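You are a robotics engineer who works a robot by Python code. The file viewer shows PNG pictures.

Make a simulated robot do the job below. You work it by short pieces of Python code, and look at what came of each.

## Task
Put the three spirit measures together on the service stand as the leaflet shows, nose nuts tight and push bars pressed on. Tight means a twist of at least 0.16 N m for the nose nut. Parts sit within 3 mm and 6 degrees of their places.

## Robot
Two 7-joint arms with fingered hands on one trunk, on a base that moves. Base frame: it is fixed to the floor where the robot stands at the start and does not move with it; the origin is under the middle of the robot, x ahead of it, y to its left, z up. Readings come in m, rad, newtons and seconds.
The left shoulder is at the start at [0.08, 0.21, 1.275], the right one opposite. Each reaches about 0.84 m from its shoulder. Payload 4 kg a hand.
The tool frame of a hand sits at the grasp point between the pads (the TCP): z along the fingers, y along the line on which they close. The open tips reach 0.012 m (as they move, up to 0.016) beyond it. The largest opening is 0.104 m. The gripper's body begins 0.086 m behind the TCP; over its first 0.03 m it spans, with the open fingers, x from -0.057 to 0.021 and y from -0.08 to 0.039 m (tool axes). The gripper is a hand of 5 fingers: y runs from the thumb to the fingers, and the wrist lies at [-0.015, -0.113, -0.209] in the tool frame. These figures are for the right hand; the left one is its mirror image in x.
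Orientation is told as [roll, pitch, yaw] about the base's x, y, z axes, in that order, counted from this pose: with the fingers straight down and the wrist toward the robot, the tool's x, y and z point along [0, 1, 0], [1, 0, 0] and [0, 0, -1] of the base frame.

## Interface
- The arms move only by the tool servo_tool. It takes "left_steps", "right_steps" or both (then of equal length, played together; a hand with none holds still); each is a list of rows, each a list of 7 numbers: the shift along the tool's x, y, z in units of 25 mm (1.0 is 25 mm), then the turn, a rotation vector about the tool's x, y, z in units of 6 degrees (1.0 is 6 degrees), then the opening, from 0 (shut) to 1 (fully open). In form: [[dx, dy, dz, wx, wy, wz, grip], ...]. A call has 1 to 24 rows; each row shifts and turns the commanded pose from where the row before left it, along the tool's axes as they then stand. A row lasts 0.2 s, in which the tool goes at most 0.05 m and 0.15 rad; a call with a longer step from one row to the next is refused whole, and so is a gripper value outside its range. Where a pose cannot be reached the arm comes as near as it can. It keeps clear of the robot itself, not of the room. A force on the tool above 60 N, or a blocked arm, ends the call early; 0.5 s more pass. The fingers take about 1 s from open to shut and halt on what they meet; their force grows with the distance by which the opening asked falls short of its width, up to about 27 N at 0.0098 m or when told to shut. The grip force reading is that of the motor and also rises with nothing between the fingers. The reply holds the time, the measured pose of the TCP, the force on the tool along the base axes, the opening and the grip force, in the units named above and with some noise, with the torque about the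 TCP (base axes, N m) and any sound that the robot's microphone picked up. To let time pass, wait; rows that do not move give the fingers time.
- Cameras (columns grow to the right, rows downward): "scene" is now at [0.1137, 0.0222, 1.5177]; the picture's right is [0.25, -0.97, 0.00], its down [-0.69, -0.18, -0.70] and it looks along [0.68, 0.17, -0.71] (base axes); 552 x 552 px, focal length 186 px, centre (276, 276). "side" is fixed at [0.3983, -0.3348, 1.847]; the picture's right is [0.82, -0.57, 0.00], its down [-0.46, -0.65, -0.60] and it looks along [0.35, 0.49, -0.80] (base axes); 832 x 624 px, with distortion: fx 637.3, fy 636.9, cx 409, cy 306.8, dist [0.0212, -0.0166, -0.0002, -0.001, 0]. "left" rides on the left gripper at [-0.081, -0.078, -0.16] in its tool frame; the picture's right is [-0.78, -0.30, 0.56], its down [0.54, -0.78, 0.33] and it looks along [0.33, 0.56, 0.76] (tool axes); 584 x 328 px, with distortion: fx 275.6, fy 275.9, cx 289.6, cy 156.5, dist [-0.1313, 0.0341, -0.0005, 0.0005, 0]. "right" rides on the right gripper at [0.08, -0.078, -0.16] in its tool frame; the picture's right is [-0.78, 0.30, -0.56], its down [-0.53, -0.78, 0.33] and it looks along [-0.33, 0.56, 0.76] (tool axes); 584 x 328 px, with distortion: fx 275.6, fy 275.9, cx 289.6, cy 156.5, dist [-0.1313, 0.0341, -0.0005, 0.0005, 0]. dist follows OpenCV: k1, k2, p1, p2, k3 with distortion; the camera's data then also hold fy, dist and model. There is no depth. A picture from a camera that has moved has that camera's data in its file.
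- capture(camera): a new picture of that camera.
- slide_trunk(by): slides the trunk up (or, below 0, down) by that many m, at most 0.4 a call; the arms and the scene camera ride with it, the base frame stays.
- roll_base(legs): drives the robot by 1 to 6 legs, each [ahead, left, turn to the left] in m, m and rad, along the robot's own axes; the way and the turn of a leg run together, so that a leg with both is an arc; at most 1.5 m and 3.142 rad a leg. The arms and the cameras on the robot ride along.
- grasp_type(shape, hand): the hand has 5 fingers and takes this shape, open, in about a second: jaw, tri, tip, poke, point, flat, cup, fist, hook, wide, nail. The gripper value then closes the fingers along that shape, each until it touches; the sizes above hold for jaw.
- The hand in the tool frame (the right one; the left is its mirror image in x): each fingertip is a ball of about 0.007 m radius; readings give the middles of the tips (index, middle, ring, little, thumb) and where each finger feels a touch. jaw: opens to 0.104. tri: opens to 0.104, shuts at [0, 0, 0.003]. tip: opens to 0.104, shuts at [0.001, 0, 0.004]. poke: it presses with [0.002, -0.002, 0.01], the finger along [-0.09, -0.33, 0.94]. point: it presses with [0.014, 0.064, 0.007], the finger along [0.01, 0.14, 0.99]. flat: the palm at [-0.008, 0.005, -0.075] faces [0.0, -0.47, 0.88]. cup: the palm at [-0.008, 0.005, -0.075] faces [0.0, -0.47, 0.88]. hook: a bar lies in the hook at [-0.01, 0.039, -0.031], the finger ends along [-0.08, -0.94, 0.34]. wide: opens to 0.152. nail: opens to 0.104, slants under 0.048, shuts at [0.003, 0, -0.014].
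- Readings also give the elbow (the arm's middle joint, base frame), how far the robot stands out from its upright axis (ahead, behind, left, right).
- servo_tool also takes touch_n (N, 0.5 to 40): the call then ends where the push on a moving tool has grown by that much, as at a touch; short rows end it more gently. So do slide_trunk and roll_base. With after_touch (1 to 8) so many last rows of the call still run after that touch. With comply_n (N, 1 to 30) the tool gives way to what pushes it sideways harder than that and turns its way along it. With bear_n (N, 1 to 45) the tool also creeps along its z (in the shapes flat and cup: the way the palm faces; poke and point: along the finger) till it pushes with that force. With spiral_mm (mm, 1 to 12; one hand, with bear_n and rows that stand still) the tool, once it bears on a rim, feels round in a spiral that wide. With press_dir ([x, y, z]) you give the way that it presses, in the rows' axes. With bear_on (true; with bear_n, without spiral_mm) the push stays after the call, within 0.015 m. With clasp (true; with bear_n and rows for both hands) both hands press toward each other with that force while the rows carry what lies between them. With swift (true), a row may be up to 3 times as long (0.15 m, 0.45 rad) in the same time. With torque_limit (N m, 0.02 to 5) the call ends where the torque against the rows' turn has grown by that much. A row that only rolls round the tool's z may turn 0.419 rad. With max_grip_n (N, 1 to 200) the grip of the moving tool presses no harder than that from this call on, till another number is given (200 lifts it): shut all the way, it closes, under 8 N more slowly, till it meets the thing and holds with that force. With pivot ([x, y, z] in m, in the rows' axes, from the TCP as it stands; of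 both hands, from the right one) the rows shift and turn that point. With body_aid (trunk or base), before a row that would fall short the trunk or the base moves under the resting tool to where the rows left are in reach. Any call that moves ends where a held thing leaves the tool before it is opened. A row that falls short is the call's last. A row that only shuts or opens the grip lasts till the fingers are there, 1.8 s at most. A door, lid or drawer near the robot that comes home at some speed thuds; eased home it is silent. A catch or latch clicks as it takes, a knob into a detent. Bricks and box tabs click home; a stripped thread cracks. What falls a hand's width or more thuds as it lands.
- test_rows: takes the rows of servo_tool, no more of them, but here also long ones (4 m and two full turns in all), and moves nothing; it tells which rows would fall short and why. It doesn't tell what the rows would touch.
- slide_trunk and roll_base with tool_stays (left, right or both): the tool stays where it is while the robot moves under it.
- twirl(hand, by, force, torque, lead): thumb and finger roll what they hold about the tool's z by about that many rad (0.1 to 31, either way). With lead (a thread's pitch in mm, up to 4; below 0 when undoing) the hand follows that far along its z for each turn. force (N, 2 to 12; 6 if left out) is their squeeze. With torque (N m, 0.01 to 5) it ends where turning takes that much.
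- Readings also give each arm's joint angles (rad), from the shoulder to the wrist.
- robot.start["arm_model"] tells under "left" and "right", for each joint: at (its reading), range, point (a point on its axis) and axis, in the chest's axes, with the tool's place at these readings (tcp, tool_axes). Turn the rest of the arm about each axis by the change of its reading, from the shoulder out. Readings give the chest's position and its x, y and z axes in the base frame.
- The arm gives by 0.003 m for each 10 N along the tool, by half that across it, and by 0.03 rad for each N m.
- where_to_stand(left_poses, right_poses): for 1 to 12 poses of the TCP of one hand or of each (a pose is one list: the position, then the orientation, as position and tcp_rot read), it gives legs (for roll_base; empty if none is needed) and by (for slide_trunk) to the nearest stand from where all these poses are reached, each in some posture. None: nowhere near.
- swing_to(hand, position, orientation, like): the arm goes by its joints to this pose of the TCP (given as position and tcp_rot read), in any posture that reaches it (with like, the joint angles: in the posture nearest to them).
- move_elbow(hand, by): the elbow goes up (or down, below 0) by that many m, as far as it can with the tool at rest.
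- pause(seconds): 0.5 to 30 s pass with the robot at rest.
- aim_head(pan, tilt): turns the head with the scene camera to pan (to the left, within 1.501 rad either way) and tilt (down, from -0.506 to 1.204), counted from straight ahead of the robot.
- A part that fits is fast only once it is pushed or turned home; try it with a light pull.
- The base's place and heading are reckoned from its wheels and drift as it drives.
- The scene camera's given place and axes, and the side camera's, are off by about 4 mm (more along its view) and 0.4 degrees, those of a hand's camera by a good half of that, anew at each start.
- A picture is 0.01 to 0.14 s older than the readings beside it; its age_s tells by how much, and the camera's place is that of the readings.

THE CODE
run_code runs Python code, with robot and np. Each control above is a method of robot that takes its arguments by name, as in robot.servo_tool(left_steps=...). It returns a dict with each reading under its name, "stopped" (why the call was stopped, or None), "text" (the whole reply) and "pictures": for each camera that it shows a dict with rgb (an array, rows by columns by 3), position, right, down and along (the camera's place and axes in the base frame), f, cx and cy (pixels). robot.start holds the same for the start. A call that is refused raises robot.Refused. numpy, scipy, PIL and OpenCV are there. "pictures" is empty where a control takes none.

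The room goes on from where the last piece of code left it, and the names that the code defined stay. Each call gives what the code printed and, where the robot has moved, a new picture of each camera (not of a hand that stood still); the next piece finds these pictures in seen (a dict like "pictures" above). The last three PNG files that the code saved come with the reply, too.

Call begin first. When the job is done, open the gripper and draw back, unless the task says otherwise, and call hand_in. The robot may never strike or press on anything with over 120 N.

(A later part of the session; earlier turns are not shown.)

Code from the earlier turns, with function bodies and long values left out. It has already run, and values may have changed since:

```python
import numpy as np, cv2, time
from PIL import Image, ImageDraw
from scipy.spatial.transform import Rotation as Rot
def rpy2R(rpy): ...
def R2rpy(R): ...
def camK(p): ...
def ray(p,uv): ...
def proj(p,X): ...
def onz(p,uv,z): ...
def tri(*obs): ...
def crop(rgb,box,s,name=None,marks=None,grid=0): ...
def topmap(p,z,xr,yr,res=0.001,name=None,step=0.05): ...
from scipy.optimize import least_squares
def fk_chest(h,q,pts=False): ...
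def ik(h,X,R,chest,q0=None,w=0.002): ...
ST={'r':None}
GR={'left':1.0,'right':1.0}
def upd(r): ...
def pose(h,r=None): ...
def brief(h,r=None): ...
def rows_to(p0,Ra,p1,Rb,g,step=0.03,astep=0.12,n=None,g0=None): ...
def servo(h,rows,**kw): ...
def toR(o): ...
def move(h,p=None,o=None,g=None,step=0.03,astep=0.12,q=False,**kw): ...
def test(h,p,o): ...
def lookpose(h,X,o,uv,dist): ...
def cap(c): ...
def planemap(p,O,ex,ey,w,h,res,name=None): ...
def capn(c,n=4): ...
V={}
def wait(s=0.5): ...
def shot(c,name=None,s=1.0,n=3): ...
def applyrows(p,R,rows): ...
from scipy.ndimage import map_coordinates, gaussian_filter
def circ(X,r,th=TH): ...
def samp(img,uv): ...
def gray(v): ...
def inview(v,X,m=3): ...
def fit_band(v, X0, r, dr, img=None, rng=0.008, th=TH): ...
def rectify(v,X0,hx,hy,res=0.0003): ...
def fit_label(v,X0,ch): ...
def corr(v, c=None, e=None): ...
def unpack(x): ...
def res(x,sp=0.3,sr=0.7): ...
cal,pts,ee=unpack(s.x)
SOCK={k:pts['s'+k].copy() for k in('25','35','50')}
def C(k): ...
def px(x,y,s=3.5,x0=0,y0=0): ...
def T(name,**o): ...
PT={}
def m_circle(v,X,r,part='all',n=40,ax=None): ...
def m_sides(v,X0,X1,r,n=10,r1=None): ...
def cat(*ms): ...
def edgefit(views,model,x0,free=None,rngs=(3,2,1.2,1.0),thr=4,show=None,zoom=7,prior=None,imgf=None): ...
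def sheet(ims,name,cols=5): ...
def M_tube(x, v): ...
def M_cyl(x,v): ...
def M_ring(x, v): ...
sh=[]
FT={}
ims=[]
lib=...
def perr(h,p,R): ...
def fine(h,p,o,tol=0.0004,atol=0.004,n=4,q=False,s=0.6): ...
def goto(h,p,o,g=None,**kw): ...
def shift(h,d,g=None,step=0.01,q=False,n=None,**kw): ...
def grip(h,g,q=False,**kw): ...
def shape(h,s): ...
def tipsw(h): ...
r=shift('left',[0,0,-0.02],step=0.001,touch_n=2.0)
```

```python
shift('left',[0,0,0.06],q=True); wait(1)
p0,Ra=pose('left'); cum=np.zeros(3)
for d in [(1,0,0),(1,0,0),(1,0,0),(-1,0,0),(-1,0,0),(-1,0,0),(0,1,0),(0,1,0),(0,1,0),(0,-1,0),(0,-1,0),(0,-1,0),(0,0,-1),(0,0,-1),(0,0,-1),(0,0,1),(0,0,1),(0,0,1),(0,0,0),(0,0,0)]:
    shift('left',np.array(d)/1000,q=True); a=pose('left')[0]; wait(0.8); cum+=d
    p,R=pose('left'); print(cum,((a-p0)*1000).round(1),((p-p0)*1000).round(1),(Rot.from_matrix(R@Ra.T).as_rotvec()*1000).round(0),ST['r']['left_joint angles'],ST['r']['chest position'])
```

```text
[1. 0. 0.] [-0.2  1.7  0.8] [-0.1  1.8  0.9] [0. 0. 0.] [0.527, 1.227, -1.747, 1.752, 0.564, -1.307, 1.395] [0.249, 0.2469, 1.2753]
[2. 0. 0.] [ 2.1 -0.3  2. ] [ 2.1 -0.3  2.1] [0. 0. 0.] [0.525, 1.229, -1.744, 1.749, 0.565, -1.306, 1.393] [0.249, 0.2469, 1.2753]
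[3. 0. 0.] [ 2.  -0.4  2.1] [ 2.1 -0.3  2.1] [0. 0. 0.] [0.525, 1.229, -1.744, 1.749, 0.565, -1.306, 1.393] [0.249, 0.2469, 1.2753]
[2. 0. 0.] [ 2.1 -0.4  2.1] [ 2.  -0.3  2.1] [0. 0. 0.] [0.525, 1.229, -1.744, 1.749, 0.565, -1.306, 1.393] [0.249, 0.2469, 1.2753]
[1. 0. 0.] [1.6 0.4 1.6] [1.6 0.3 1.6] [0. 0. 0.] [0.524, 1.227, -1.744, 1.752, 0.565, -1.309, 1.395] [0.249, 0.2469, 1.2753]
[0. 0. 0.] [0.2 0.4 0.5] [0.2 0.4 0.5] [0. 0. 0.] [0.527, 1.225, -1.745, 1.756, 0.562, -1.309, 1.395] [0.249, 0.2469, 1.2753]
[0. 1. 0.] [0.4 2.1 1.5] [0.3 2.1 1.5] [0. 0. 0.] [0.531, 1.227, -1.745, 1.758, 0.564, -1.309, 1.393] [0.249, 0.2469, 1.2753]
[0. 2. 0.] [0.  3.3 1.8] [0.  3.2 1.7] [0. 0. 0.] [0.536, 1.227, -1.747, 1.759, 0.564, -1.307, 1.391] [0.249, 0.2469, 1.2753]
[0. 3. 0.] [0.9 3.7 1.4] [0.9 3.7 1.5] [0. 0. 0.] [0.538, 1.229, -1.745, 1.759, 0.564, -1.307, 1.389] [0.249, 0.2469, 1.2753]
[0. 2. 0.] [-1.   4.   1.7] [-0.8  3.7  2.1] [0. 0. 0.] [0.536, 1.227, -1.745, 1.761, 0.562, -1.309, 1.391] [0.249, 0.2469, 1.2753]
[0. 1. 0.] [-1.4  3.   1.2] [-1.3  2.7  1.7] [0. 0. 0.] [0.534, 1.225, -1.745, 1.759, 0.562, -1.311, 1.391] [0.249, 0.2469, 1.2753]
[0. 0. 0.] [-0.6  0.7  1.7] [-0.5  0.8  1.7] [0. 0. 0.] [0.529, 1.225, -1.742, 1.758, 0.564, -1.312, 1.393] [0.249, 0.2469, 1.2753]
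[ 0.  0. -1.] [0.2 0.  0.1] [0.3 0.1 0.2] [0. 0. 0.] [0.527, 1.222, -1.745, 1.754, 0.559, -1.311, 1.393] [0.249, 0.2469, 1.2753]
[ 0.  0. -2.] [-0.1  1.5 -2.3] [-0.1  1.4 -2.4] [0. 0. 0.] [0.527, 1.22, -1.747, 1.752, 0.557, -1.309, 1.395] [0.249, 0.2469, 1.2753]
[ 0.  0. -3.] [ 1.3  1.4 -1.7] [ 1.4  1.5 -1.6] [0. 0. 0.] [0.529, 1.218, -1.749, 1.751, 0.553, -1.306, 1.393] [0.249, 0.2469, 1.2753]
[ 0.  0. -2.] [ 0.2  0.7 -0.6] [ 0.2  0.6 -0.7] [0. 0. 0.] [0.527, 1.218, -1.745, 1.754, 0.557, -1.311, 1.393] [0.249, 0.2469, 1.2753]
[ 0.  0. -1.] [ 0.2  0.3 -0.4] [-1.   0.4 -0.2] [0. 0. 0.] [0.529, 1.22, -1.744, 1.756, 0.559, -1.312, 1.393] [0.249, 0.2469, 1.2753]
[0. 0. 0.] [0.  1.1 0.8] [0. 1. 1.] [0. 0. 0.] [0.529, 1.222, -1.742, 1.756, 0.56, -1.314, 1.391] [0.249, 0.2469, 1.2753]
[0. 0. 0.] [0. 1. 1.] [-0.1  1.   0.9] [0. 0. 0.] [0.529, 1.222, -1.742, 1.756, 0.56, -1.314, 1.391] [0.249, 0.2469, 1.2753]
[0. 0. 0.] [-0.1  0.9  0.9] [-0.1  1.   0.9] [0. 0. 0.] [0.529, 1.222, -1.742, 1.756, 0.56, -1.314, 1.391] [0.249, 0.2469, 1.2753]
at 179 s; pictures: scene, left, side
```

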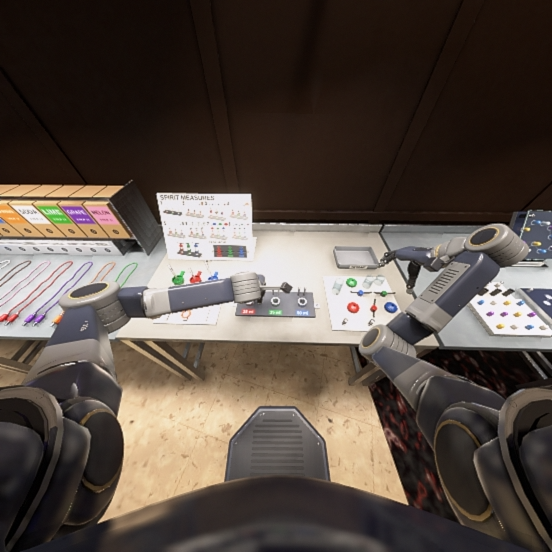

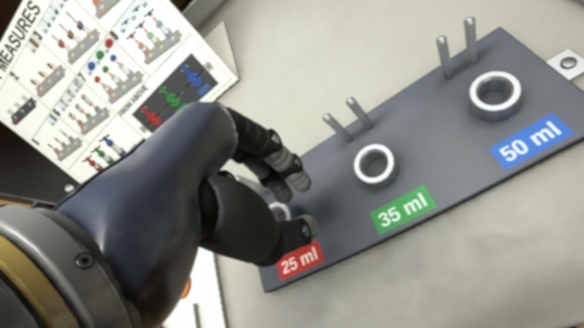

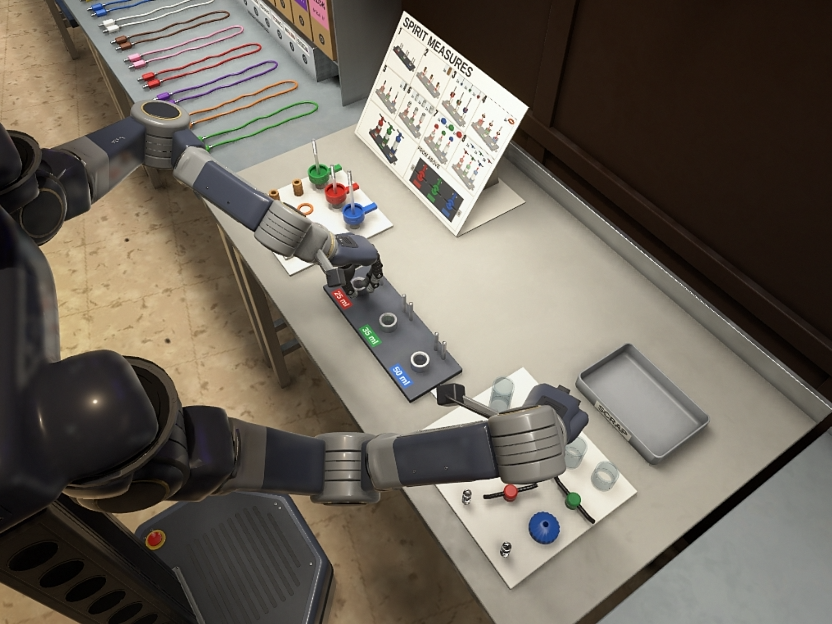

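```python
v0=corr(shot('left'))
def stand_xy(v):
    w=dict(v0); w['rgb']=v['rgb']
    return np.array([fit_band(w,SOCK[k],0.0145,0.0045,rng=0.006)[0][:2] for k in('35','50')])
s0=stand_xy(v0); p0,Ra=pose('left'); cum=np.zeros(3)
for d in [(1,0,0),(1,0,0),(.5,0,0),(-.5,0,0),(-1,0,0),(-1,0,0),(0,1,0),(0,1,0),(0,.5,0),(0,-.5,0),(0,-1,0),(0,-1,0),(0,0,0)]:
    shift('left',np.array(d)/1000,q=True); v=shot('left',s=0.6); cum+=d
    p,R=pose('left'); print(cum,'read',((p-p0)*1000).round(1),'seen',((s0-stand_xy(v))*1000).round(2).ravel())
```

```text
[1. 0. 0.] read [-0.2  0.7  1.1] seen [ 1.36 -0.31  1.37 -0.61]
[2. 0. 0.] read [-0.3  0.7  1.1] seen [ 1.28 -0.3   1.29 -0.57]
[2.5 0.  0. ] read [2.  1.  1.3] seen [2.   0.17 2.01 0.21]
[2. 0. 0.] read [2.2 0.9 1.6] seen [ 2.39 -0.2   2.38 -0.24]
[1. 0. 0.] read [ 0.6  0.4 -0.9] seen [ 0.51 -0.24  0.59 -0.01]
[0. 0. 0.] read [-0.7 -0.5 -0.2] seen [-0.2  -0.63 -0.14 -0.66]
[0. 1. 0.] read [ 0.2  1.  -0.3] seen [-0.21  0.66 -0.14  0.72]
[0. 2. 0.] read [0.5 2.9 1. ] seen [0.2  1.61 0.18 1.47]
[0.  2.5 0. ] read [ 0.1  1.5 -0.7] seen [-0.1   2.16 -0.1   2.35]
[0. 2. 0.] read [ 0.2  1.1 -0.3] seen [0.25 1.81 0.26 1.81]
[0. 1. 0.] read [ 0.1  0.9 -0.1] seen [0.07 0.66 0.06 0.75]
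[0. 0. 0.] read [0.2 0.6 0.4] seen [0.44 0.36 0.45 0.15]
[0. 0. 0.] read [0.2 0.5 0.4] seen [0.4  0.32 0.35 0.19]
at 194 s; pictures: scene, side
```

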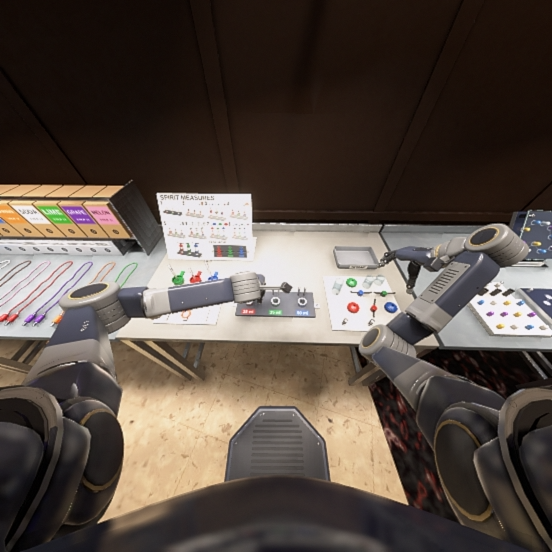

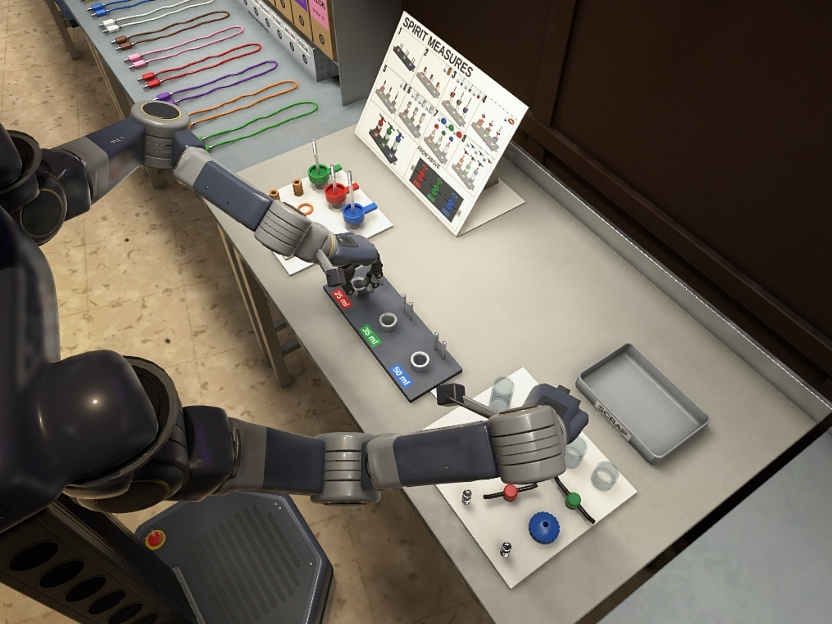

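```python
lib=r'''
def rawpose(h,r=None):
    r=r or ST['r']; return np.array(r[h+'_position']),rpy2R(r[h+'_tcp_rot'])
EST={}
def reset(h):
    p,R=rawpose(h); EST[h]=[p,R,0.8**2]
def pose(h,r=None): return EST[h][0].copy(),EST[h][1].copy()
def meas(h,var=0.9**2):
    p,R=rawpose(h); e=EST[h]; k=e[2]/(e[2]+var)
    if np.linalg.norm(p-e[0])>0.004 or np.linalg.norm(Rot.from_matrix(R@e[1].T).as_rotvec())>0.025: k=1.0
    e[0]=e[0]+k*(p-e[0]); e[1]=Rot.from_rotvec(k*Rot.from_matrix(R@e[1].T).as_rotvec()).as_matrix()@e[1]; e[2]=max((1-k)*e[2],0.03) if k<1 else var
def servo(h,rows,**kw):
    r=upd(robot.servo_tool(**{h+'_steps':rows},**kw)); GR[h]=rows[-1][6]
    if r['stopped'] or any(k in kw for k in('bear_n','comply_n','spiral_mm','pivot')): reset(h)
    else:
        e=EST[h]; p,R=applyrows(e[0],e[1],rows)
        d=np.linalg.norm(p-e[0])*1000+200*np.linalg.norm(Rot.from_matrix(R@e[1].T).as_rotvec())
        e[0],e[1]=p,R; e[2]+=(0.006*d)**2+(0.01 if d>0.2 else 0)
        meas(h,var=(1.0+min(d,150)*0.005)**2 if d>0.5 else 9.0)
    return r
def fine(h,p,o,tol=0.0003,atol=0.003,n=3,q=False,s=0.6):
    R=toR(o); wait(s); meas(h)
    for i in range(n):
        e,a=perr(h,p,R)
        if np.linalg.norm(e)<tol and np.linalg.norm(a)<atol: break
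        r=move(h,p,R,q=True)
        if r['stopped']: print('STOP',r['stopped']); break
    e,a=perr(h,p,R)
    if not q: print('fine',h,i,'err mm',(e*1000).round(2),'mrad',(a*1000).round(1),'raw',((np.array(p)-rawpose(h)[0])*1000).round(1),'F',ST['r'][h+'_ft_force'])
def hview(h,name=None,s=0.5,n=3):
    # hand view with the filtered tool pose and the calibrated mount
    if s: wait(s)
    v=capn(h,n); p,R=pose(h); c,A=HE[h]
    v['position']=p+R@c; v['right'],v['down'],v['along']=A@R.T; v['tcp']=(p,R); v['cam']=h
    if name: V[name]=v
    return v
def intool(v,X): p,R=v['tcp']; return (np.array(X)-p)@R
def fixview(v,name=None):
    v=corr(dict(v)); return v
def sideview(n=3):
    v=capn('side',n); v['cam']='side'; return corr(v)
def around(v,X,hw=40,s=None,marks=None,name=None):
    u=np.round(proj(v,X)); return crop(v,(u[0]-hw,u[1]-hw,u[0]+hw,u[1]+hw),s or 480/(2*hw),marks=marks,name=name,grid=10)
'''
open('lib0.py','a').write(lib); exec(lib)
HE={}
for h,pre in(('left','d'),('right','c')):
    cs=[];As=[]
    for i in range(6):
        v=C(pre+str(i)); p,R=v['tcp']; K,d,Rc,pos=camK(v); cs.append(R.T@(pos-p)); As.append(Rc@R)
    HE[h]=(np.mean(cs,0),Rot.from_matrix(np.array(As)).mean().as_matrix()); print(h,HE[h],np.std(cs,0))
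reset('left');reset('right')
shift('left',[0,0,0.05],step=0.03,q=True)
X=PT['cCf']
move('left',[X[0],X[1],0.99],[0,0,0],g=0.36,q=True)
goto('left',[X[0],X[1],0.935],[0,0,0],step=0.02)
v=hview('left','t'); sh=[]
for n in ('cA','cB','cC'):
    x,e=edgefit([v],M_tube,[*PT[n+'f'][:2],0.9015,0.8685,0.0104,0.0053],free=[0,1],show=sh); print(n,(x-PT[n+'f'])[:2]*1000,e)
sheet(sh,'a.png')
```

```text
left (array([-0.0786, -0.0783, -0.1575]), array([[-0.7749, -0.299 ,  0.5569],
       [ 0.536 , -0.7778,  0.3282],
       [ 0.335 ,  0.5528,  0.763 ]])) [0.0005 0.0006 0.0009]
right (array([ 0.0819, -0.0809, -0.1615]), array([[-0.7758,  0.297 , -0.5567],
       [-0.5335, -0.7798,  0.3275],
       [-0.3368,  0.551 ,  0.7635]])) [0.0013 0.0008 0.0006]
fine left 2 err mm [-0.02 -0.02  0.02] mrad [0.  0.1 0.1] raw [-0.7 -0.7  0.8] F [0.0, 0.2, -0.1]
cA [ 0.7732 -1.7165] 0.36
cB [ 0.6474 -0.9675] 0.35
cC [ 0.6982 -0.9411] 0.31
at 201 s; pictures: scene, left, side, a.png
```

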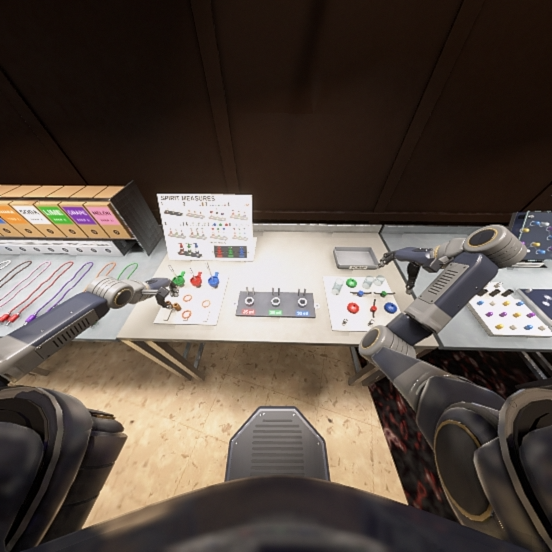

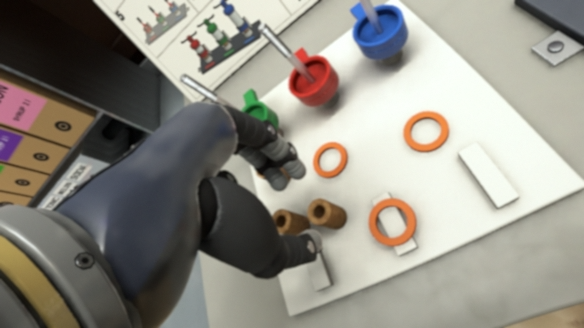

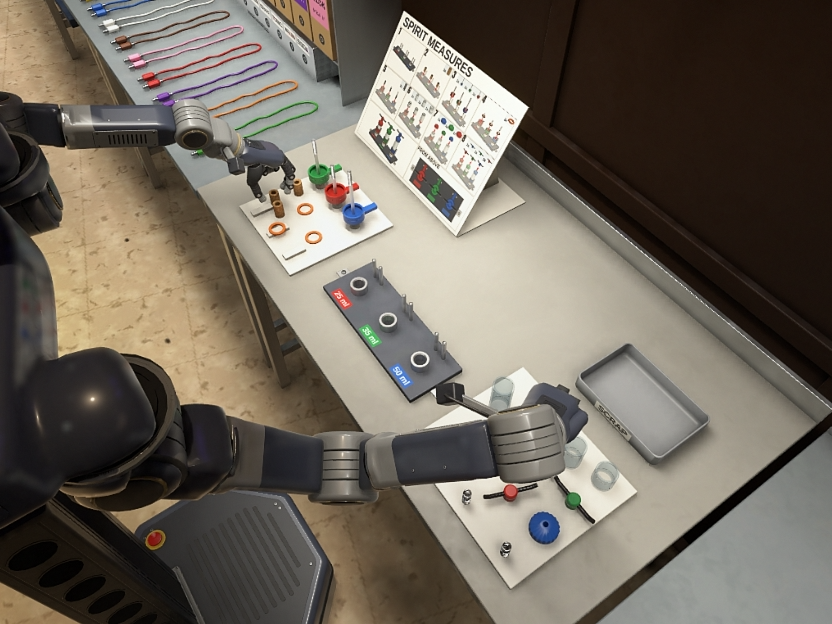

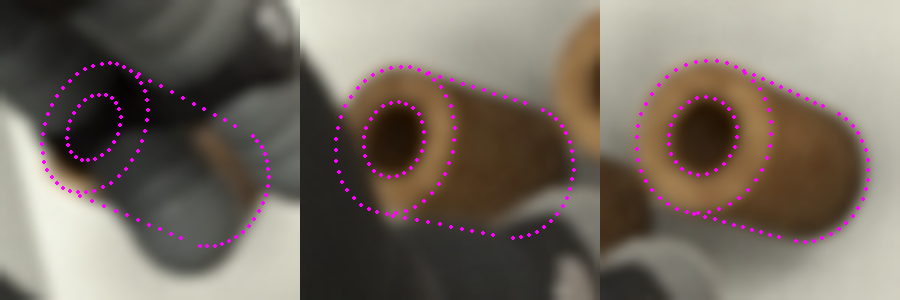

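```python
X=x.copy()
tgt=np.array([X[0]-0.0006,X[1],0.899])
r=move('left',tgt,[0,0,0],step=0.005,touch_n=3)
fine('left',tgt,[0,0,0])
v1=hview('left')
grip('left',0.0,max_grip_n=12)
wait(0.5); brief('left')
v2=hview('left',s=0)
shift('left',[0,0,0.05],step=0.008)
v3=hview('left')
sheet([crop(v,(230,140,380,290),3.2) for v in(v1,v2,v3)],'a.png')
```

```text
left t 203.3 p [0.7397, 0.6395, 0.8983] rot [-0.001, -0.001, -0.002] F [-0.2, 0.5, -1.6] T [-0.04, -0.01, -0.01] w 0.0351 gf 0.1 stop None
    left joints allow a turn about the tool's z of: [0.175, -2.967]
fine left 1 err mm [0.17 0.   0.08] mrad [0.2 0.5 0.3] raw [1.  0.  0.5] F [0.7, -0.9, 0.2]
left t 205.9 p [0.7396, 0.6394, 0.8984] rot [-0.001, -0.001, -0.002] F [0.6, 0.2, 0.7] T [0.02, 0.04, 0.0] w 0.0123 gf 11.9 stop None
    left joints allow a turn about the tool's z of: [0.175, -2.967] | left_mean force: [0.12, 0.06, 0.38] | left_touch: [[-0.0061, 0.0092, 0.0043], [0.0065, 0.0108, 0.0045], -, -, [-0.0001, -0.0081, 0.0027]]
   tips [[-8.9, 11.5, 4.2], [8.7, 14.5, 4.4], [25.2, -6.9, -57.6], [36.8, -7.1, -63.4], [0.5, -13.6, 2.9]]
left t 206.4 p [0.7396, 0.6393, 0.8984] rot [-0.001, -0.001, -0.002] F [0.8, 0.7, 0.0] T [-0.01, 0.03, 0.01] w 0.0114 gf 12.1 stop None
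    left_mean force: [-0.23, 0.2, -0.1] | left_touch: [[-0.0056, 0.0092, 0.004], [0.006, 0.0111, 0.0045], -, -, [-0.0005, -0.0087, 0.0036]]
left t 208.5 p [0.7399, 0.6387, 0.9484] rot [-0.001, 0.007, -0.002] F [-0.3, 0.5, 0.6] T [-0.01, -0.01, -0.02] w 0.0129 gf 12.4 stop None
    left joints allow a turn about the tool's z of: [2.793, -2.967] | left_touch: [[-0.0046, 0.0078, 0.0036], [0.007, 0.0108, 0.0032], -, -, [-0.0004, -0.008, 0.0034]]
at 209 s; pictures: scene, left, side, a.png
```

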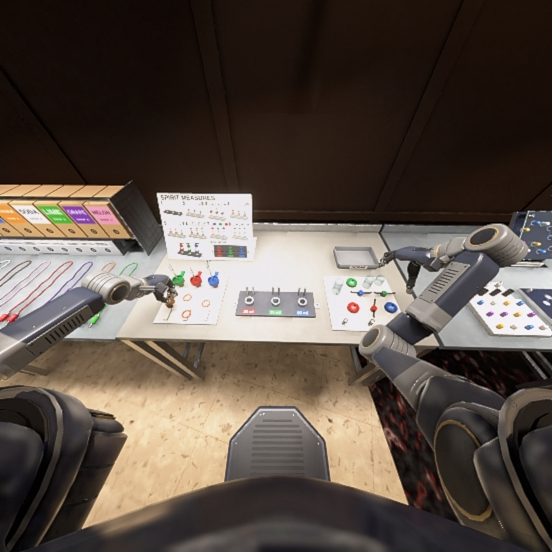

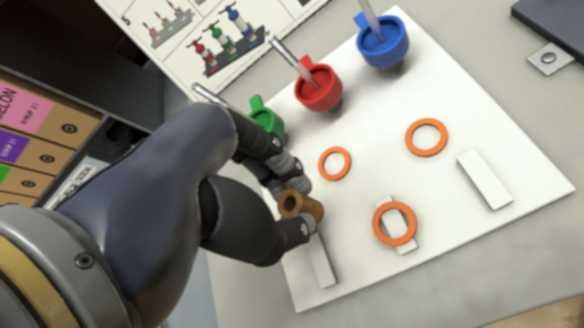

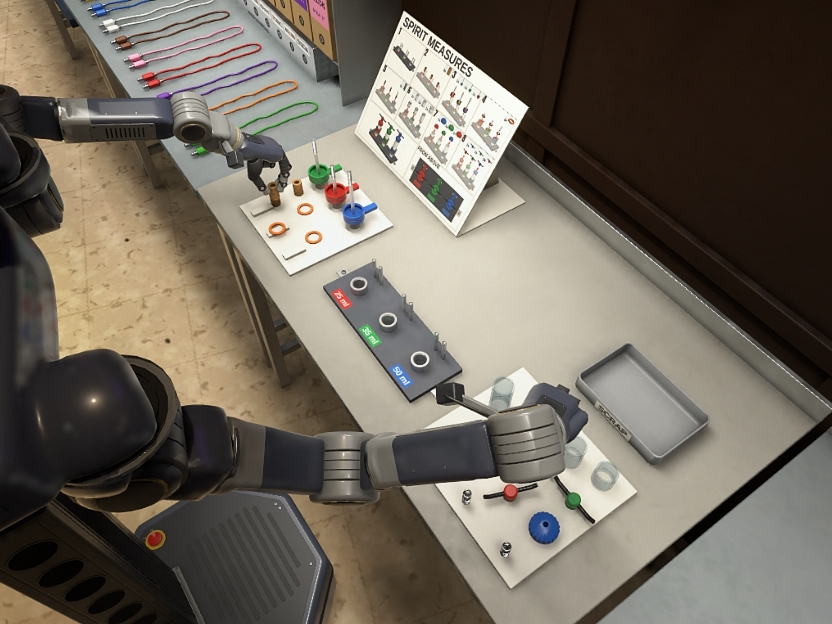

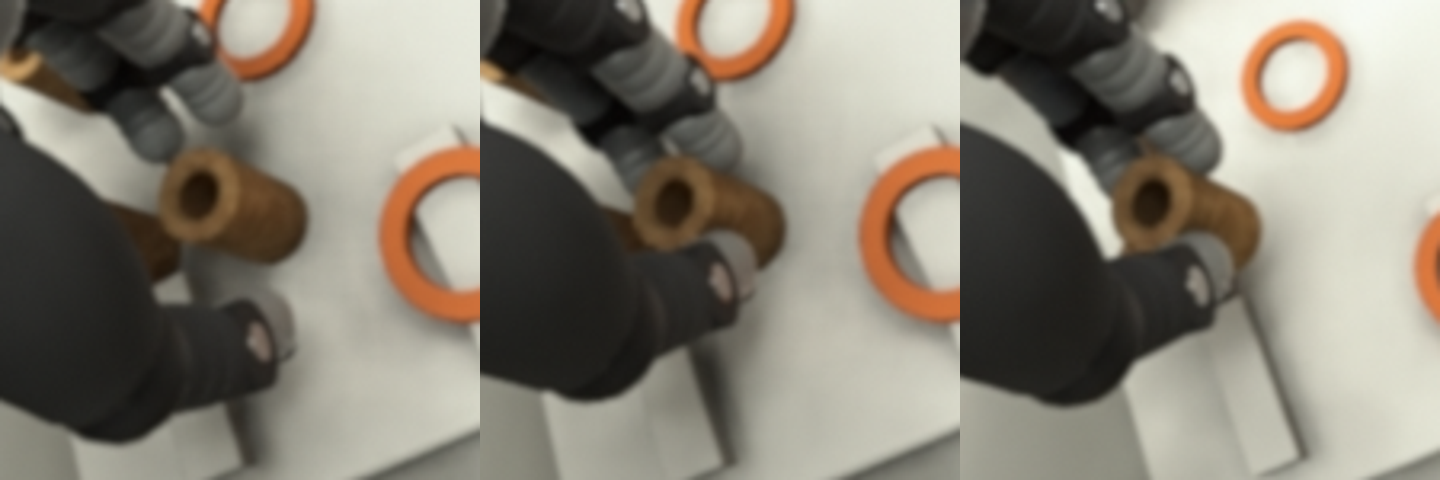

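```python
lib=r'''
def axis_of(tx,ty):
    a=np.array([tx,ty,1.]); return a/np.linalg.norm(a)
def m_circ3(v,X,a,r,part='all',n=40):
    c=np.array(v['position']); w=c-X; w=w-a*(w@a); w/=np.linalg.norm(w); s=np.cross(a,w)
    th={'all':np.linspace(0,2*np.pi,n,endpoint=False),'front':np.linspace(-1.35,1.35,n//2),'back':np.pi+np.linspace(-1.35,1.35,n//2)}[part][:,None]
    return X+r*(np.cos(th)*w+np.sin(th)*s),-np.sin(th)*w+np.cos(th)*s
def M_ttube(x,v): # bottom centre xyz, tilt (x,y)/10 , L, r, rin
    b=np.array(x[:3]);a=axis_of(x[3]*10,x[4]*10);t=b+a*x[5]
    return cat(m_circ3(v,t,a,x[6]),m_circ3(v,t,a,x[7],n=24),m_sides(v,b,t,x[6]),m_circ3(v,b,a,x[6],'front'))
def M_sock(x,v):
    t=np.array(x[:3]); return cat(m_circle(v,t,0.0168),)
def shifted(v,d):
    w=dict(v); w['position']=np.array(v['position'])+d; return w
def elbowinfo(h): print(h,'elbow',ST['r'][h+'_elbow'],'q',ST['r'][h+'_joint angles'])
'''
open('lib0.py','a').write(lib); exec(lib)
oo=[0.15,-0.45,1.3]
for ys in (0.151,0.256,0.361):
    p=np.array([0.87,ys-0.13,1.0]); R=rpy2R(oo); c,A=HE['right']
    vv=dict(V['c0']); vv['position']=p+R@c; vv['right'],vv['down'],vv['along']=A@R.T
    print(vv['position'],proj(vv,[0.765,ys,0.9]),proj(vv,[0.765,ys,1.0]),p+R@[-0.015,-0.113,-0.209]); test('right',p,oo)
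```

```text
[ 0.7757 -0.106   1.1197] [144.321  145.2951] [171.6293  67.8748] [ 0.8634 -0.175   1.1349]
every row is in reach
right fingertips at the last pose, as now bent (base frame): [[0.878, 0.075, 1.023], [0.894, 0.073, 1.02], [0.911, 0.068, 1.022], [0.926, 0.054, 1.036], [0.855, -0.028, 0.972]]
[ 0.7757 -0.001   1.1197] [144.321  145.2951] [171.6293  67.8748] [ 0.8634 -0.07    1.1349]
every row is in reach
right fingertips at the last pose, as now bent (base frame): [[0.878, 0.18, 1.023], [0.894, 0.178, 1.02], [0.911, 0.173, 1.022], [0.926, 0.159, 1.036], [0.855, 0.077, 0.972]]
[0.7757 0.104  1.1197] [144.321  145.2951] [171.6293  67.8748] [0.8634 0.035  1.1349]
every row is in reach
right fingertips at the last pose, as now bent (base frame): [[0.878, 0.285, 1.023], [0.895, 0.283, 1.02], [0.911, 0.278, 1.022], [0.926, 0.264, 1.036], [0.856, 0.182, 0.972]]
at 209 s; pictures: scene, side
```

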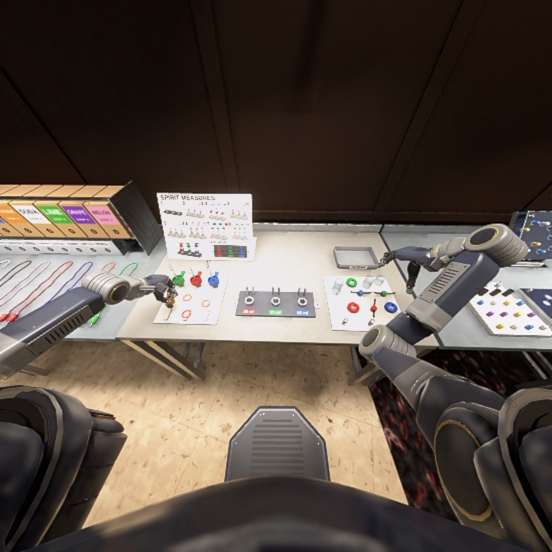

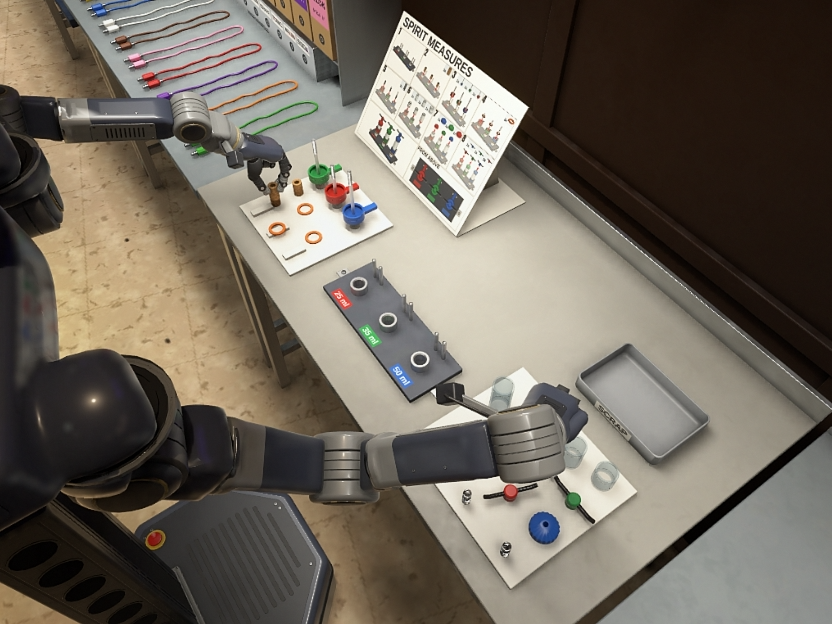

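```python
shape('right','fist')
move('right',[0.85,-0.02,1.06],[0.1,-0.3,1.1],q=True)
goto('right',[0.87,0.021,1.0],oo); elbowinfo('right')
move('left',[0.73,0.56,1.0],[0,0,-0.2],q=True)
ol=[0,0,-0.45]
S=SOCK['50']
move('left',[S[0],S[1],0.99],ol,q=True)
goto('left',[S[0],S[1],0.935],ol,step=0.015); elbowinfo('left')
vl=hview('left');vr=hview('right',s=0)
sheet([around(vl,S+[0,0,0.02],45),around(vr,S+[0,0,0.02],45)],'a.png')
```

```text
fine right 1 err mm [-0.13 -0.2   0.13] mrad [-1.1  0.9 -1. ] raw [-0.4 -0.6  0.4] F [-0.6, 0.3, -0.4]
right elbow [0.5897, -0.0454, 1.1545] q [0.337, 1.229, 0.412, 0.229, 0.674, -1.766, -1.677]
fine left 2 err mm [0.16 0.03 0.17] mrad [ 0.1  0.2 -1.2] raw [0.6 0.1 0.7] F [-0.5, -0.5, -0.2]
left elbow [0.6093, 0.5105, 1.1859] q [0.103, 1.265, -1.677, 1.386, 0.719, -1.04, 1.072]
at 223 s; pictures: scene, right, left, side, a.png
```

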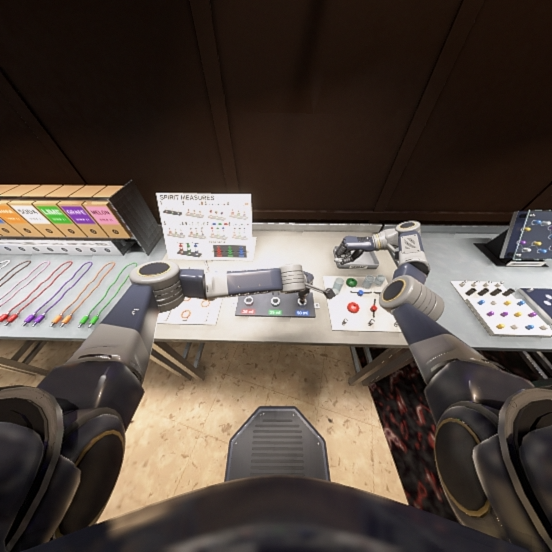

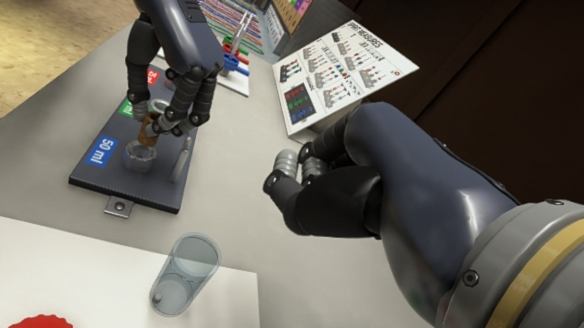

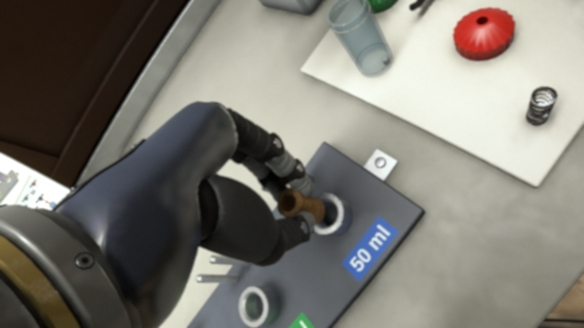

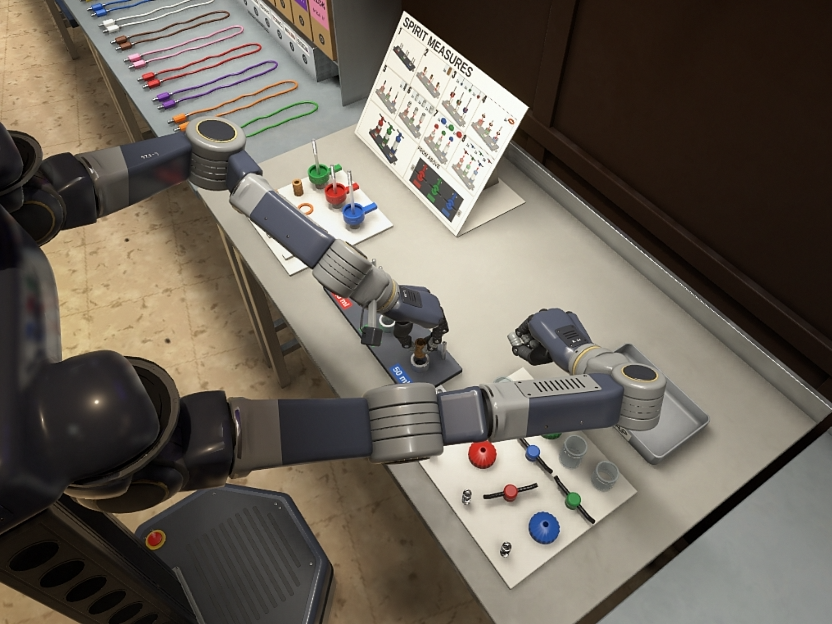

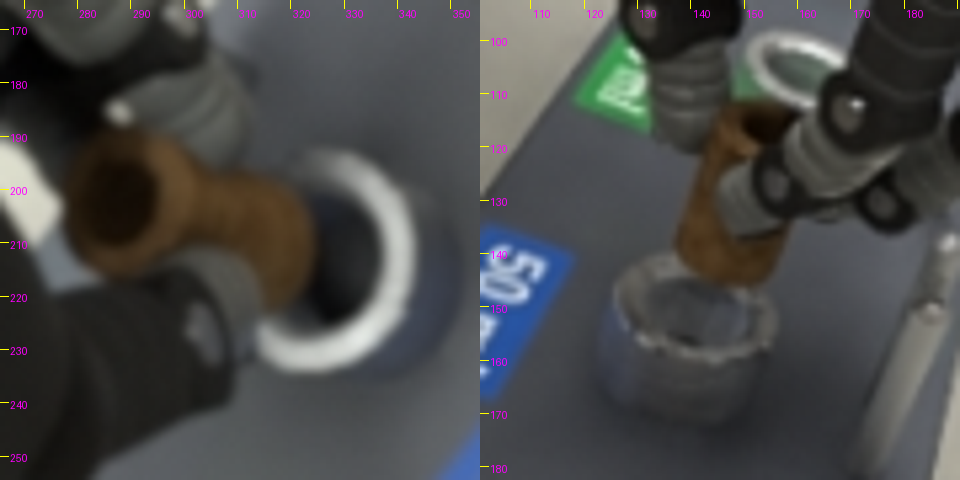

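```python
lib=r'''
def m_seg(A,B,n):
    A=np.array(A);B=np.array(B);t=np.linspace(0.08,0.92,n)[:,None]; return A+t*(B-A),np.tile((B-A)/np.linalg.norm(B-A),(n,1))
def stand_frame(x):
    c,s=np.cos(x[2]*10),np.sin(x[2]*10); return lambda u,w,z:np.array([x[0]+c*u-s*w,x[1]+s*u+c*w,z])
def M_stand(x,v):
    # x0,y0,yaw/10,pitch, zplate, ztop, rsock, label u, hu, hw, plate u0,u1,hw
    F=stand_frame(x); ms=[]
    for j in(-1,0,1):
        w=j*x[3]
        ms.append(m_circle(v,F(0,w,x[5]),x[6],n=24))
        cs=[F(x[7]+a*x[8],w+b*x[9],x[4]) for a,b in((1,1),(1,-1),(-1,-1),(-1,1))]
        for i in range(4): ms.append(m_seg(cs[i],cs[(i+1)%4],8 if i%2==0 else 4))
    c=np.array(v['position']); cs=[F(x[11],x[12],x[4]),F(x[11],-x[12],x[4]),F(x[10],-x[12],x[4]),F(x[10],x[12],x[4])]
    for i in range(4):
        A,B=cs[i].copy(),cs[(i+1)%4].copy(); nrm=np.cross([0,0,1],B-A)
        if (c-A)@nrm>0: A[2]-=x[13];B[2]-=x[13]
        ms.append(m_seg(A,B,24 if i%2==0 else 10))
    return cat(*ms)
def register(v,show=None,sp=1.2,sr=3.0,model=None,rngs=(3,2,1.2,1.0)):
    # refine the camera pose against the stand; the correction is split at the tool point
    model=model or (lambda v:M_stand(STAND,v))
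    P,Tn=model(v); piv=v['tcp'][0] if 'tcp' in v else np.array(v['position'])
    Y=(P-v['position'])@camK(v)[2].T; keep=(Y[:,2]>0.03)&(np.hypot(Y[:,0],Y[:,1])/np.maximum(Y[:,2],1e-3)<1.5); P,Tn=P[keep],Tn[keep]
    def M(x,_):
        Rr=Rot.from_rotvec(x[3:6]).as_matrix(); return (P-piv)@Rr.T+piv+x[:3],Tn
    x,e=edgefit([v],M,np.zeros(6),prior=lambda x:np.r_[x[:3]*1000/sp,x[3:]*1000/sr]*0.6,show=show,rngs=rngs,thr=8)
    Rr=Rot.from_rotvec(x[3:6]).as_matrix(); w=dict(v)
    w['position']=Rr.T@(np.array(v['position'])-piv-x[:3])+piv
    for k in('right','down','along'): w[k]=Rr.T@np.array(v[k])
    if 'tcp' in v: w['tcp']=(piv-Rr.T@x[:3],Rr.T@v['tcp'][1])
    w['reg']=((-x*1000).round(1),e)
    return w
def brown(v):
    f=v['rgb'].astype(float); s=(f[...,0]-f[...,2])/(f.sum(2)+30)*500
    return np.stack([gaussian_filter(s,0.5)])
'''
open('lib0.py','a').write(lib); exec(lib)
vs=[corr(V[k],None,ee[k]) for k in ('c0','c2','c4','r7','d0','d2','d4')]
STAND,e=edgefit(vs,M_stand,[0.766,0.2561,-0.00214,0.105,0.872,0.891,0.0168,-0.040,0.0105,0.025,-0.056,0.054,0.155,0.008],rngs=(4,3,2,1.2,1),thr=8)
print(STAND,e)
crop(vs[1],(0,60,330,300),4,'a.png',marks=proj(vs[1],M_stand(STAND,vs[1])[0]))
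wl=register(vl);wr=register(vr);print(wl['reg'],wr['reg'])
sheet([crop(wl,(200,120,450,328),3,marks=proj(wl,M_stand(STAND,wl)[0])),crop(wr,(40,20,290,228),3,marks=proj(wr,M_stand(STAND,wr)[0]))],'b.png')
sh=[]
def M_tsil(x,v):
    b=np.array(x[:3]);a=axis_of(x[3]*10,x[4]*10);t=b+a*x[5]
    return cat(m_circ3(v,t,a,x[6],'back'),m_sides(v,b,t,x[6],n=14),m_circ3(v,b,a,x[6],'front'))
x,e=edgefit([wl,wr],M_tsil,[S[0],S[1],0.9045,0,0,0.033,0.0104,0.0053],free=[0,1,2,3,4],show=sh,imgf=brown,rngs=(4,3,2,1.2),thr=10); print(x,e)
sheet(sh,'c.png')
```

```text
[ 0.7661  0.2562 -0.0022  0.1051  0.8714  0.8912  0.0169 -0.0428  0.0129  0.0253 -0.0553  0.0595  0.1544  0.0156] 0.23
(array([-0.4,  1.3, -0.1,  4.3, -7.9,  2.5]), 0.22) (array([ 0.2, -2.7,  0.9,  4. ,  0.9,  1.8]), 0.31)
[ 0.765   0.154   0.9055  0.0019 -0.0057  0.033   0.0104  0.0053] 0.46
at 223 s; pictures: a.png, b.png, c.png
```

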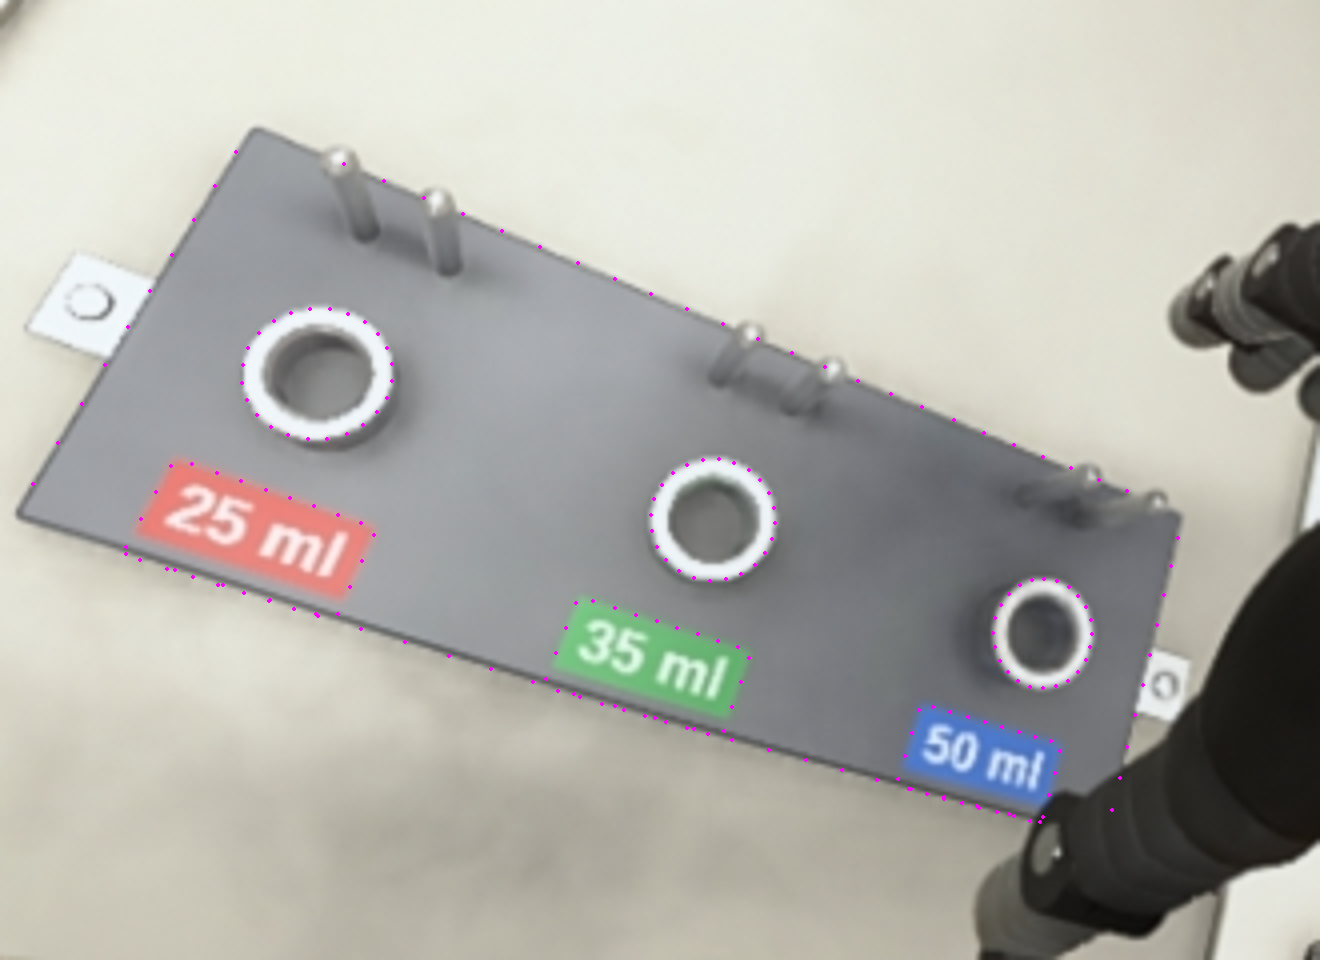

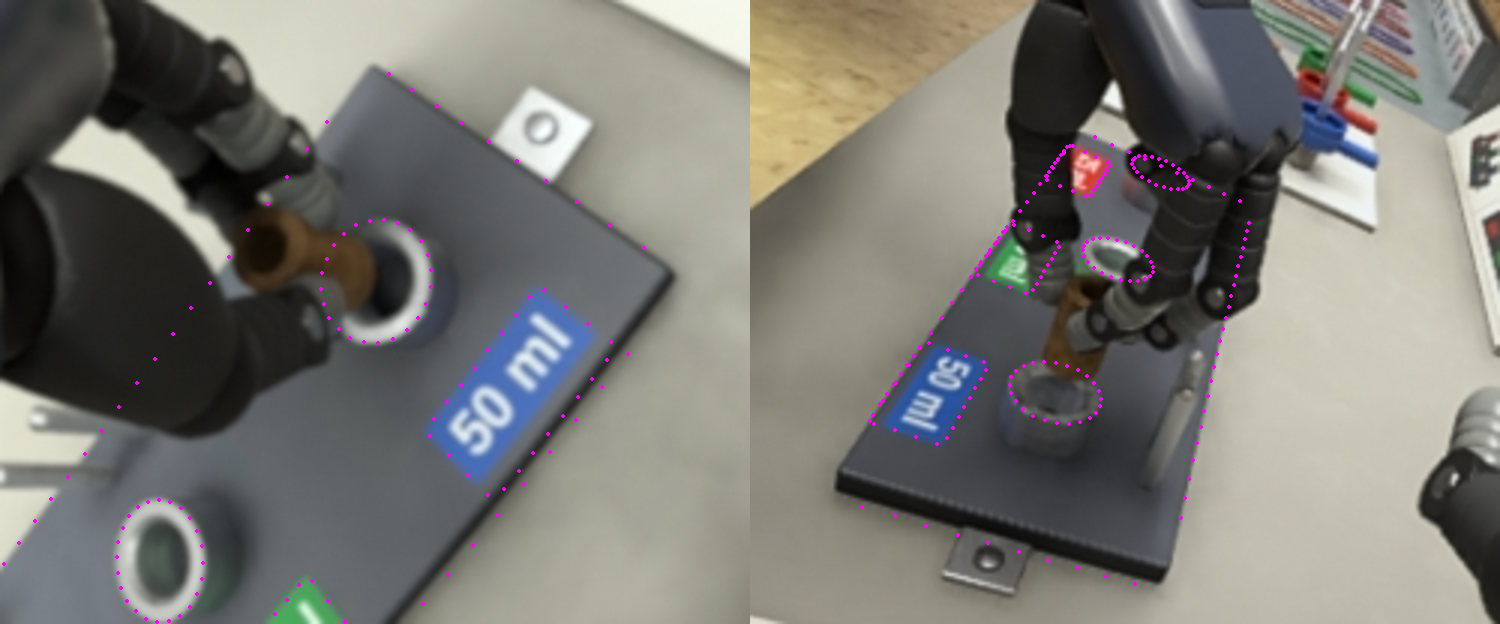

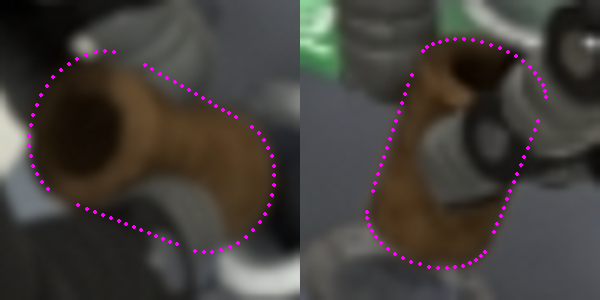

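```python
x0=[0.7661,0.2562,-0.0022,0.1051,0.8718,0.8912,0.0169,-0.040,0.0102,0.0253,-0.0565,0.0585,0.1544,0.008]
STAND,e=edgefit(vs,M_stand,x0,rngs=(1.5,1.2,1,1),thr=8)
print(STAND,e)
wl=register(vl);wr=register(vr);print(wl['reg'],wr['reg'])
sheet([crop(wl,(200,120,450,328),3,marks=proj(wl,M_stand(STAND,wl)[0])),crop(wr,(40,20,290,228),3,marks=proj(wr,M_stand(STAND,wr)[0]))],'b.png')
sh=[]
x,e=edgefit([wl,wr],M_tsil,[S[0],S[1],0.9045,0,0,0.033,0.0104,0.0053],free=[0,1,2,3,4],show=sh,imgf=brown,rngs=(4,3,2,1.2),thr=10); print(x,e)
def onplane_tool(v,uv,tcp,xt):
    c,d=ray(v,uv); p,R=tcp; c=R.T@(c-p); d=R.T@d; return (c+d*(xt-c[0])/d[0])*1000
for nm,uv,xt in [('iDIP',(1100,322),-.017),('iPIP',(1138,272),-.019),('iMCP',(1215,155),-.022),('mDIP',(1162,332),0.0),('mPIP',(1215,297),0.0),('mPIPout',(1238,312),0.008),('mMCP',(1275,145),0.0),('tIP',(1030,230),-0.008),('tout',(1008,120),0)]:
    print(nm,onplane_tool(wr,px(uv[0]-750,uv[1],3,40,20),wl['tcp'],xt).round(0))
crop(wr,(100,0,240,180),6,'a.png',grid=10)
```

```text
[ 0.7661  0.2562 -0.0022  0.1051  0.8716  0.8912  0.0169 -0.0401  0.0102  0.0253 -0.0553  0.0594  0.1543  0.0166] 0.21
(array([-0.5,  1.3, -0.1,  4.2, -8.7,  2. ]), 0.24) (array([ 0.4, -1.3, -0.2,  5. , -0.3,  2.4]), 0.33)
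[ 0.7652  0.154   0.9051  0.002  -0.0043  0.033   0.0104  0.0053] 0.54
iDIP [-17.  17. -10.]
iPIP [-19.  24. -37.]
iMCP [-22.  35. -86.]
mDIP [ 0. 31. -8.]
mPIP [ -0.  43. -32.]
mPIPout [  8.  50. -27.]
mMCP [  0.  41. -89.]
tIP [ -8. -22. -18.]
tout [ -0. -47. -44.]
at 223 s; pictures: b.png, a.png
```

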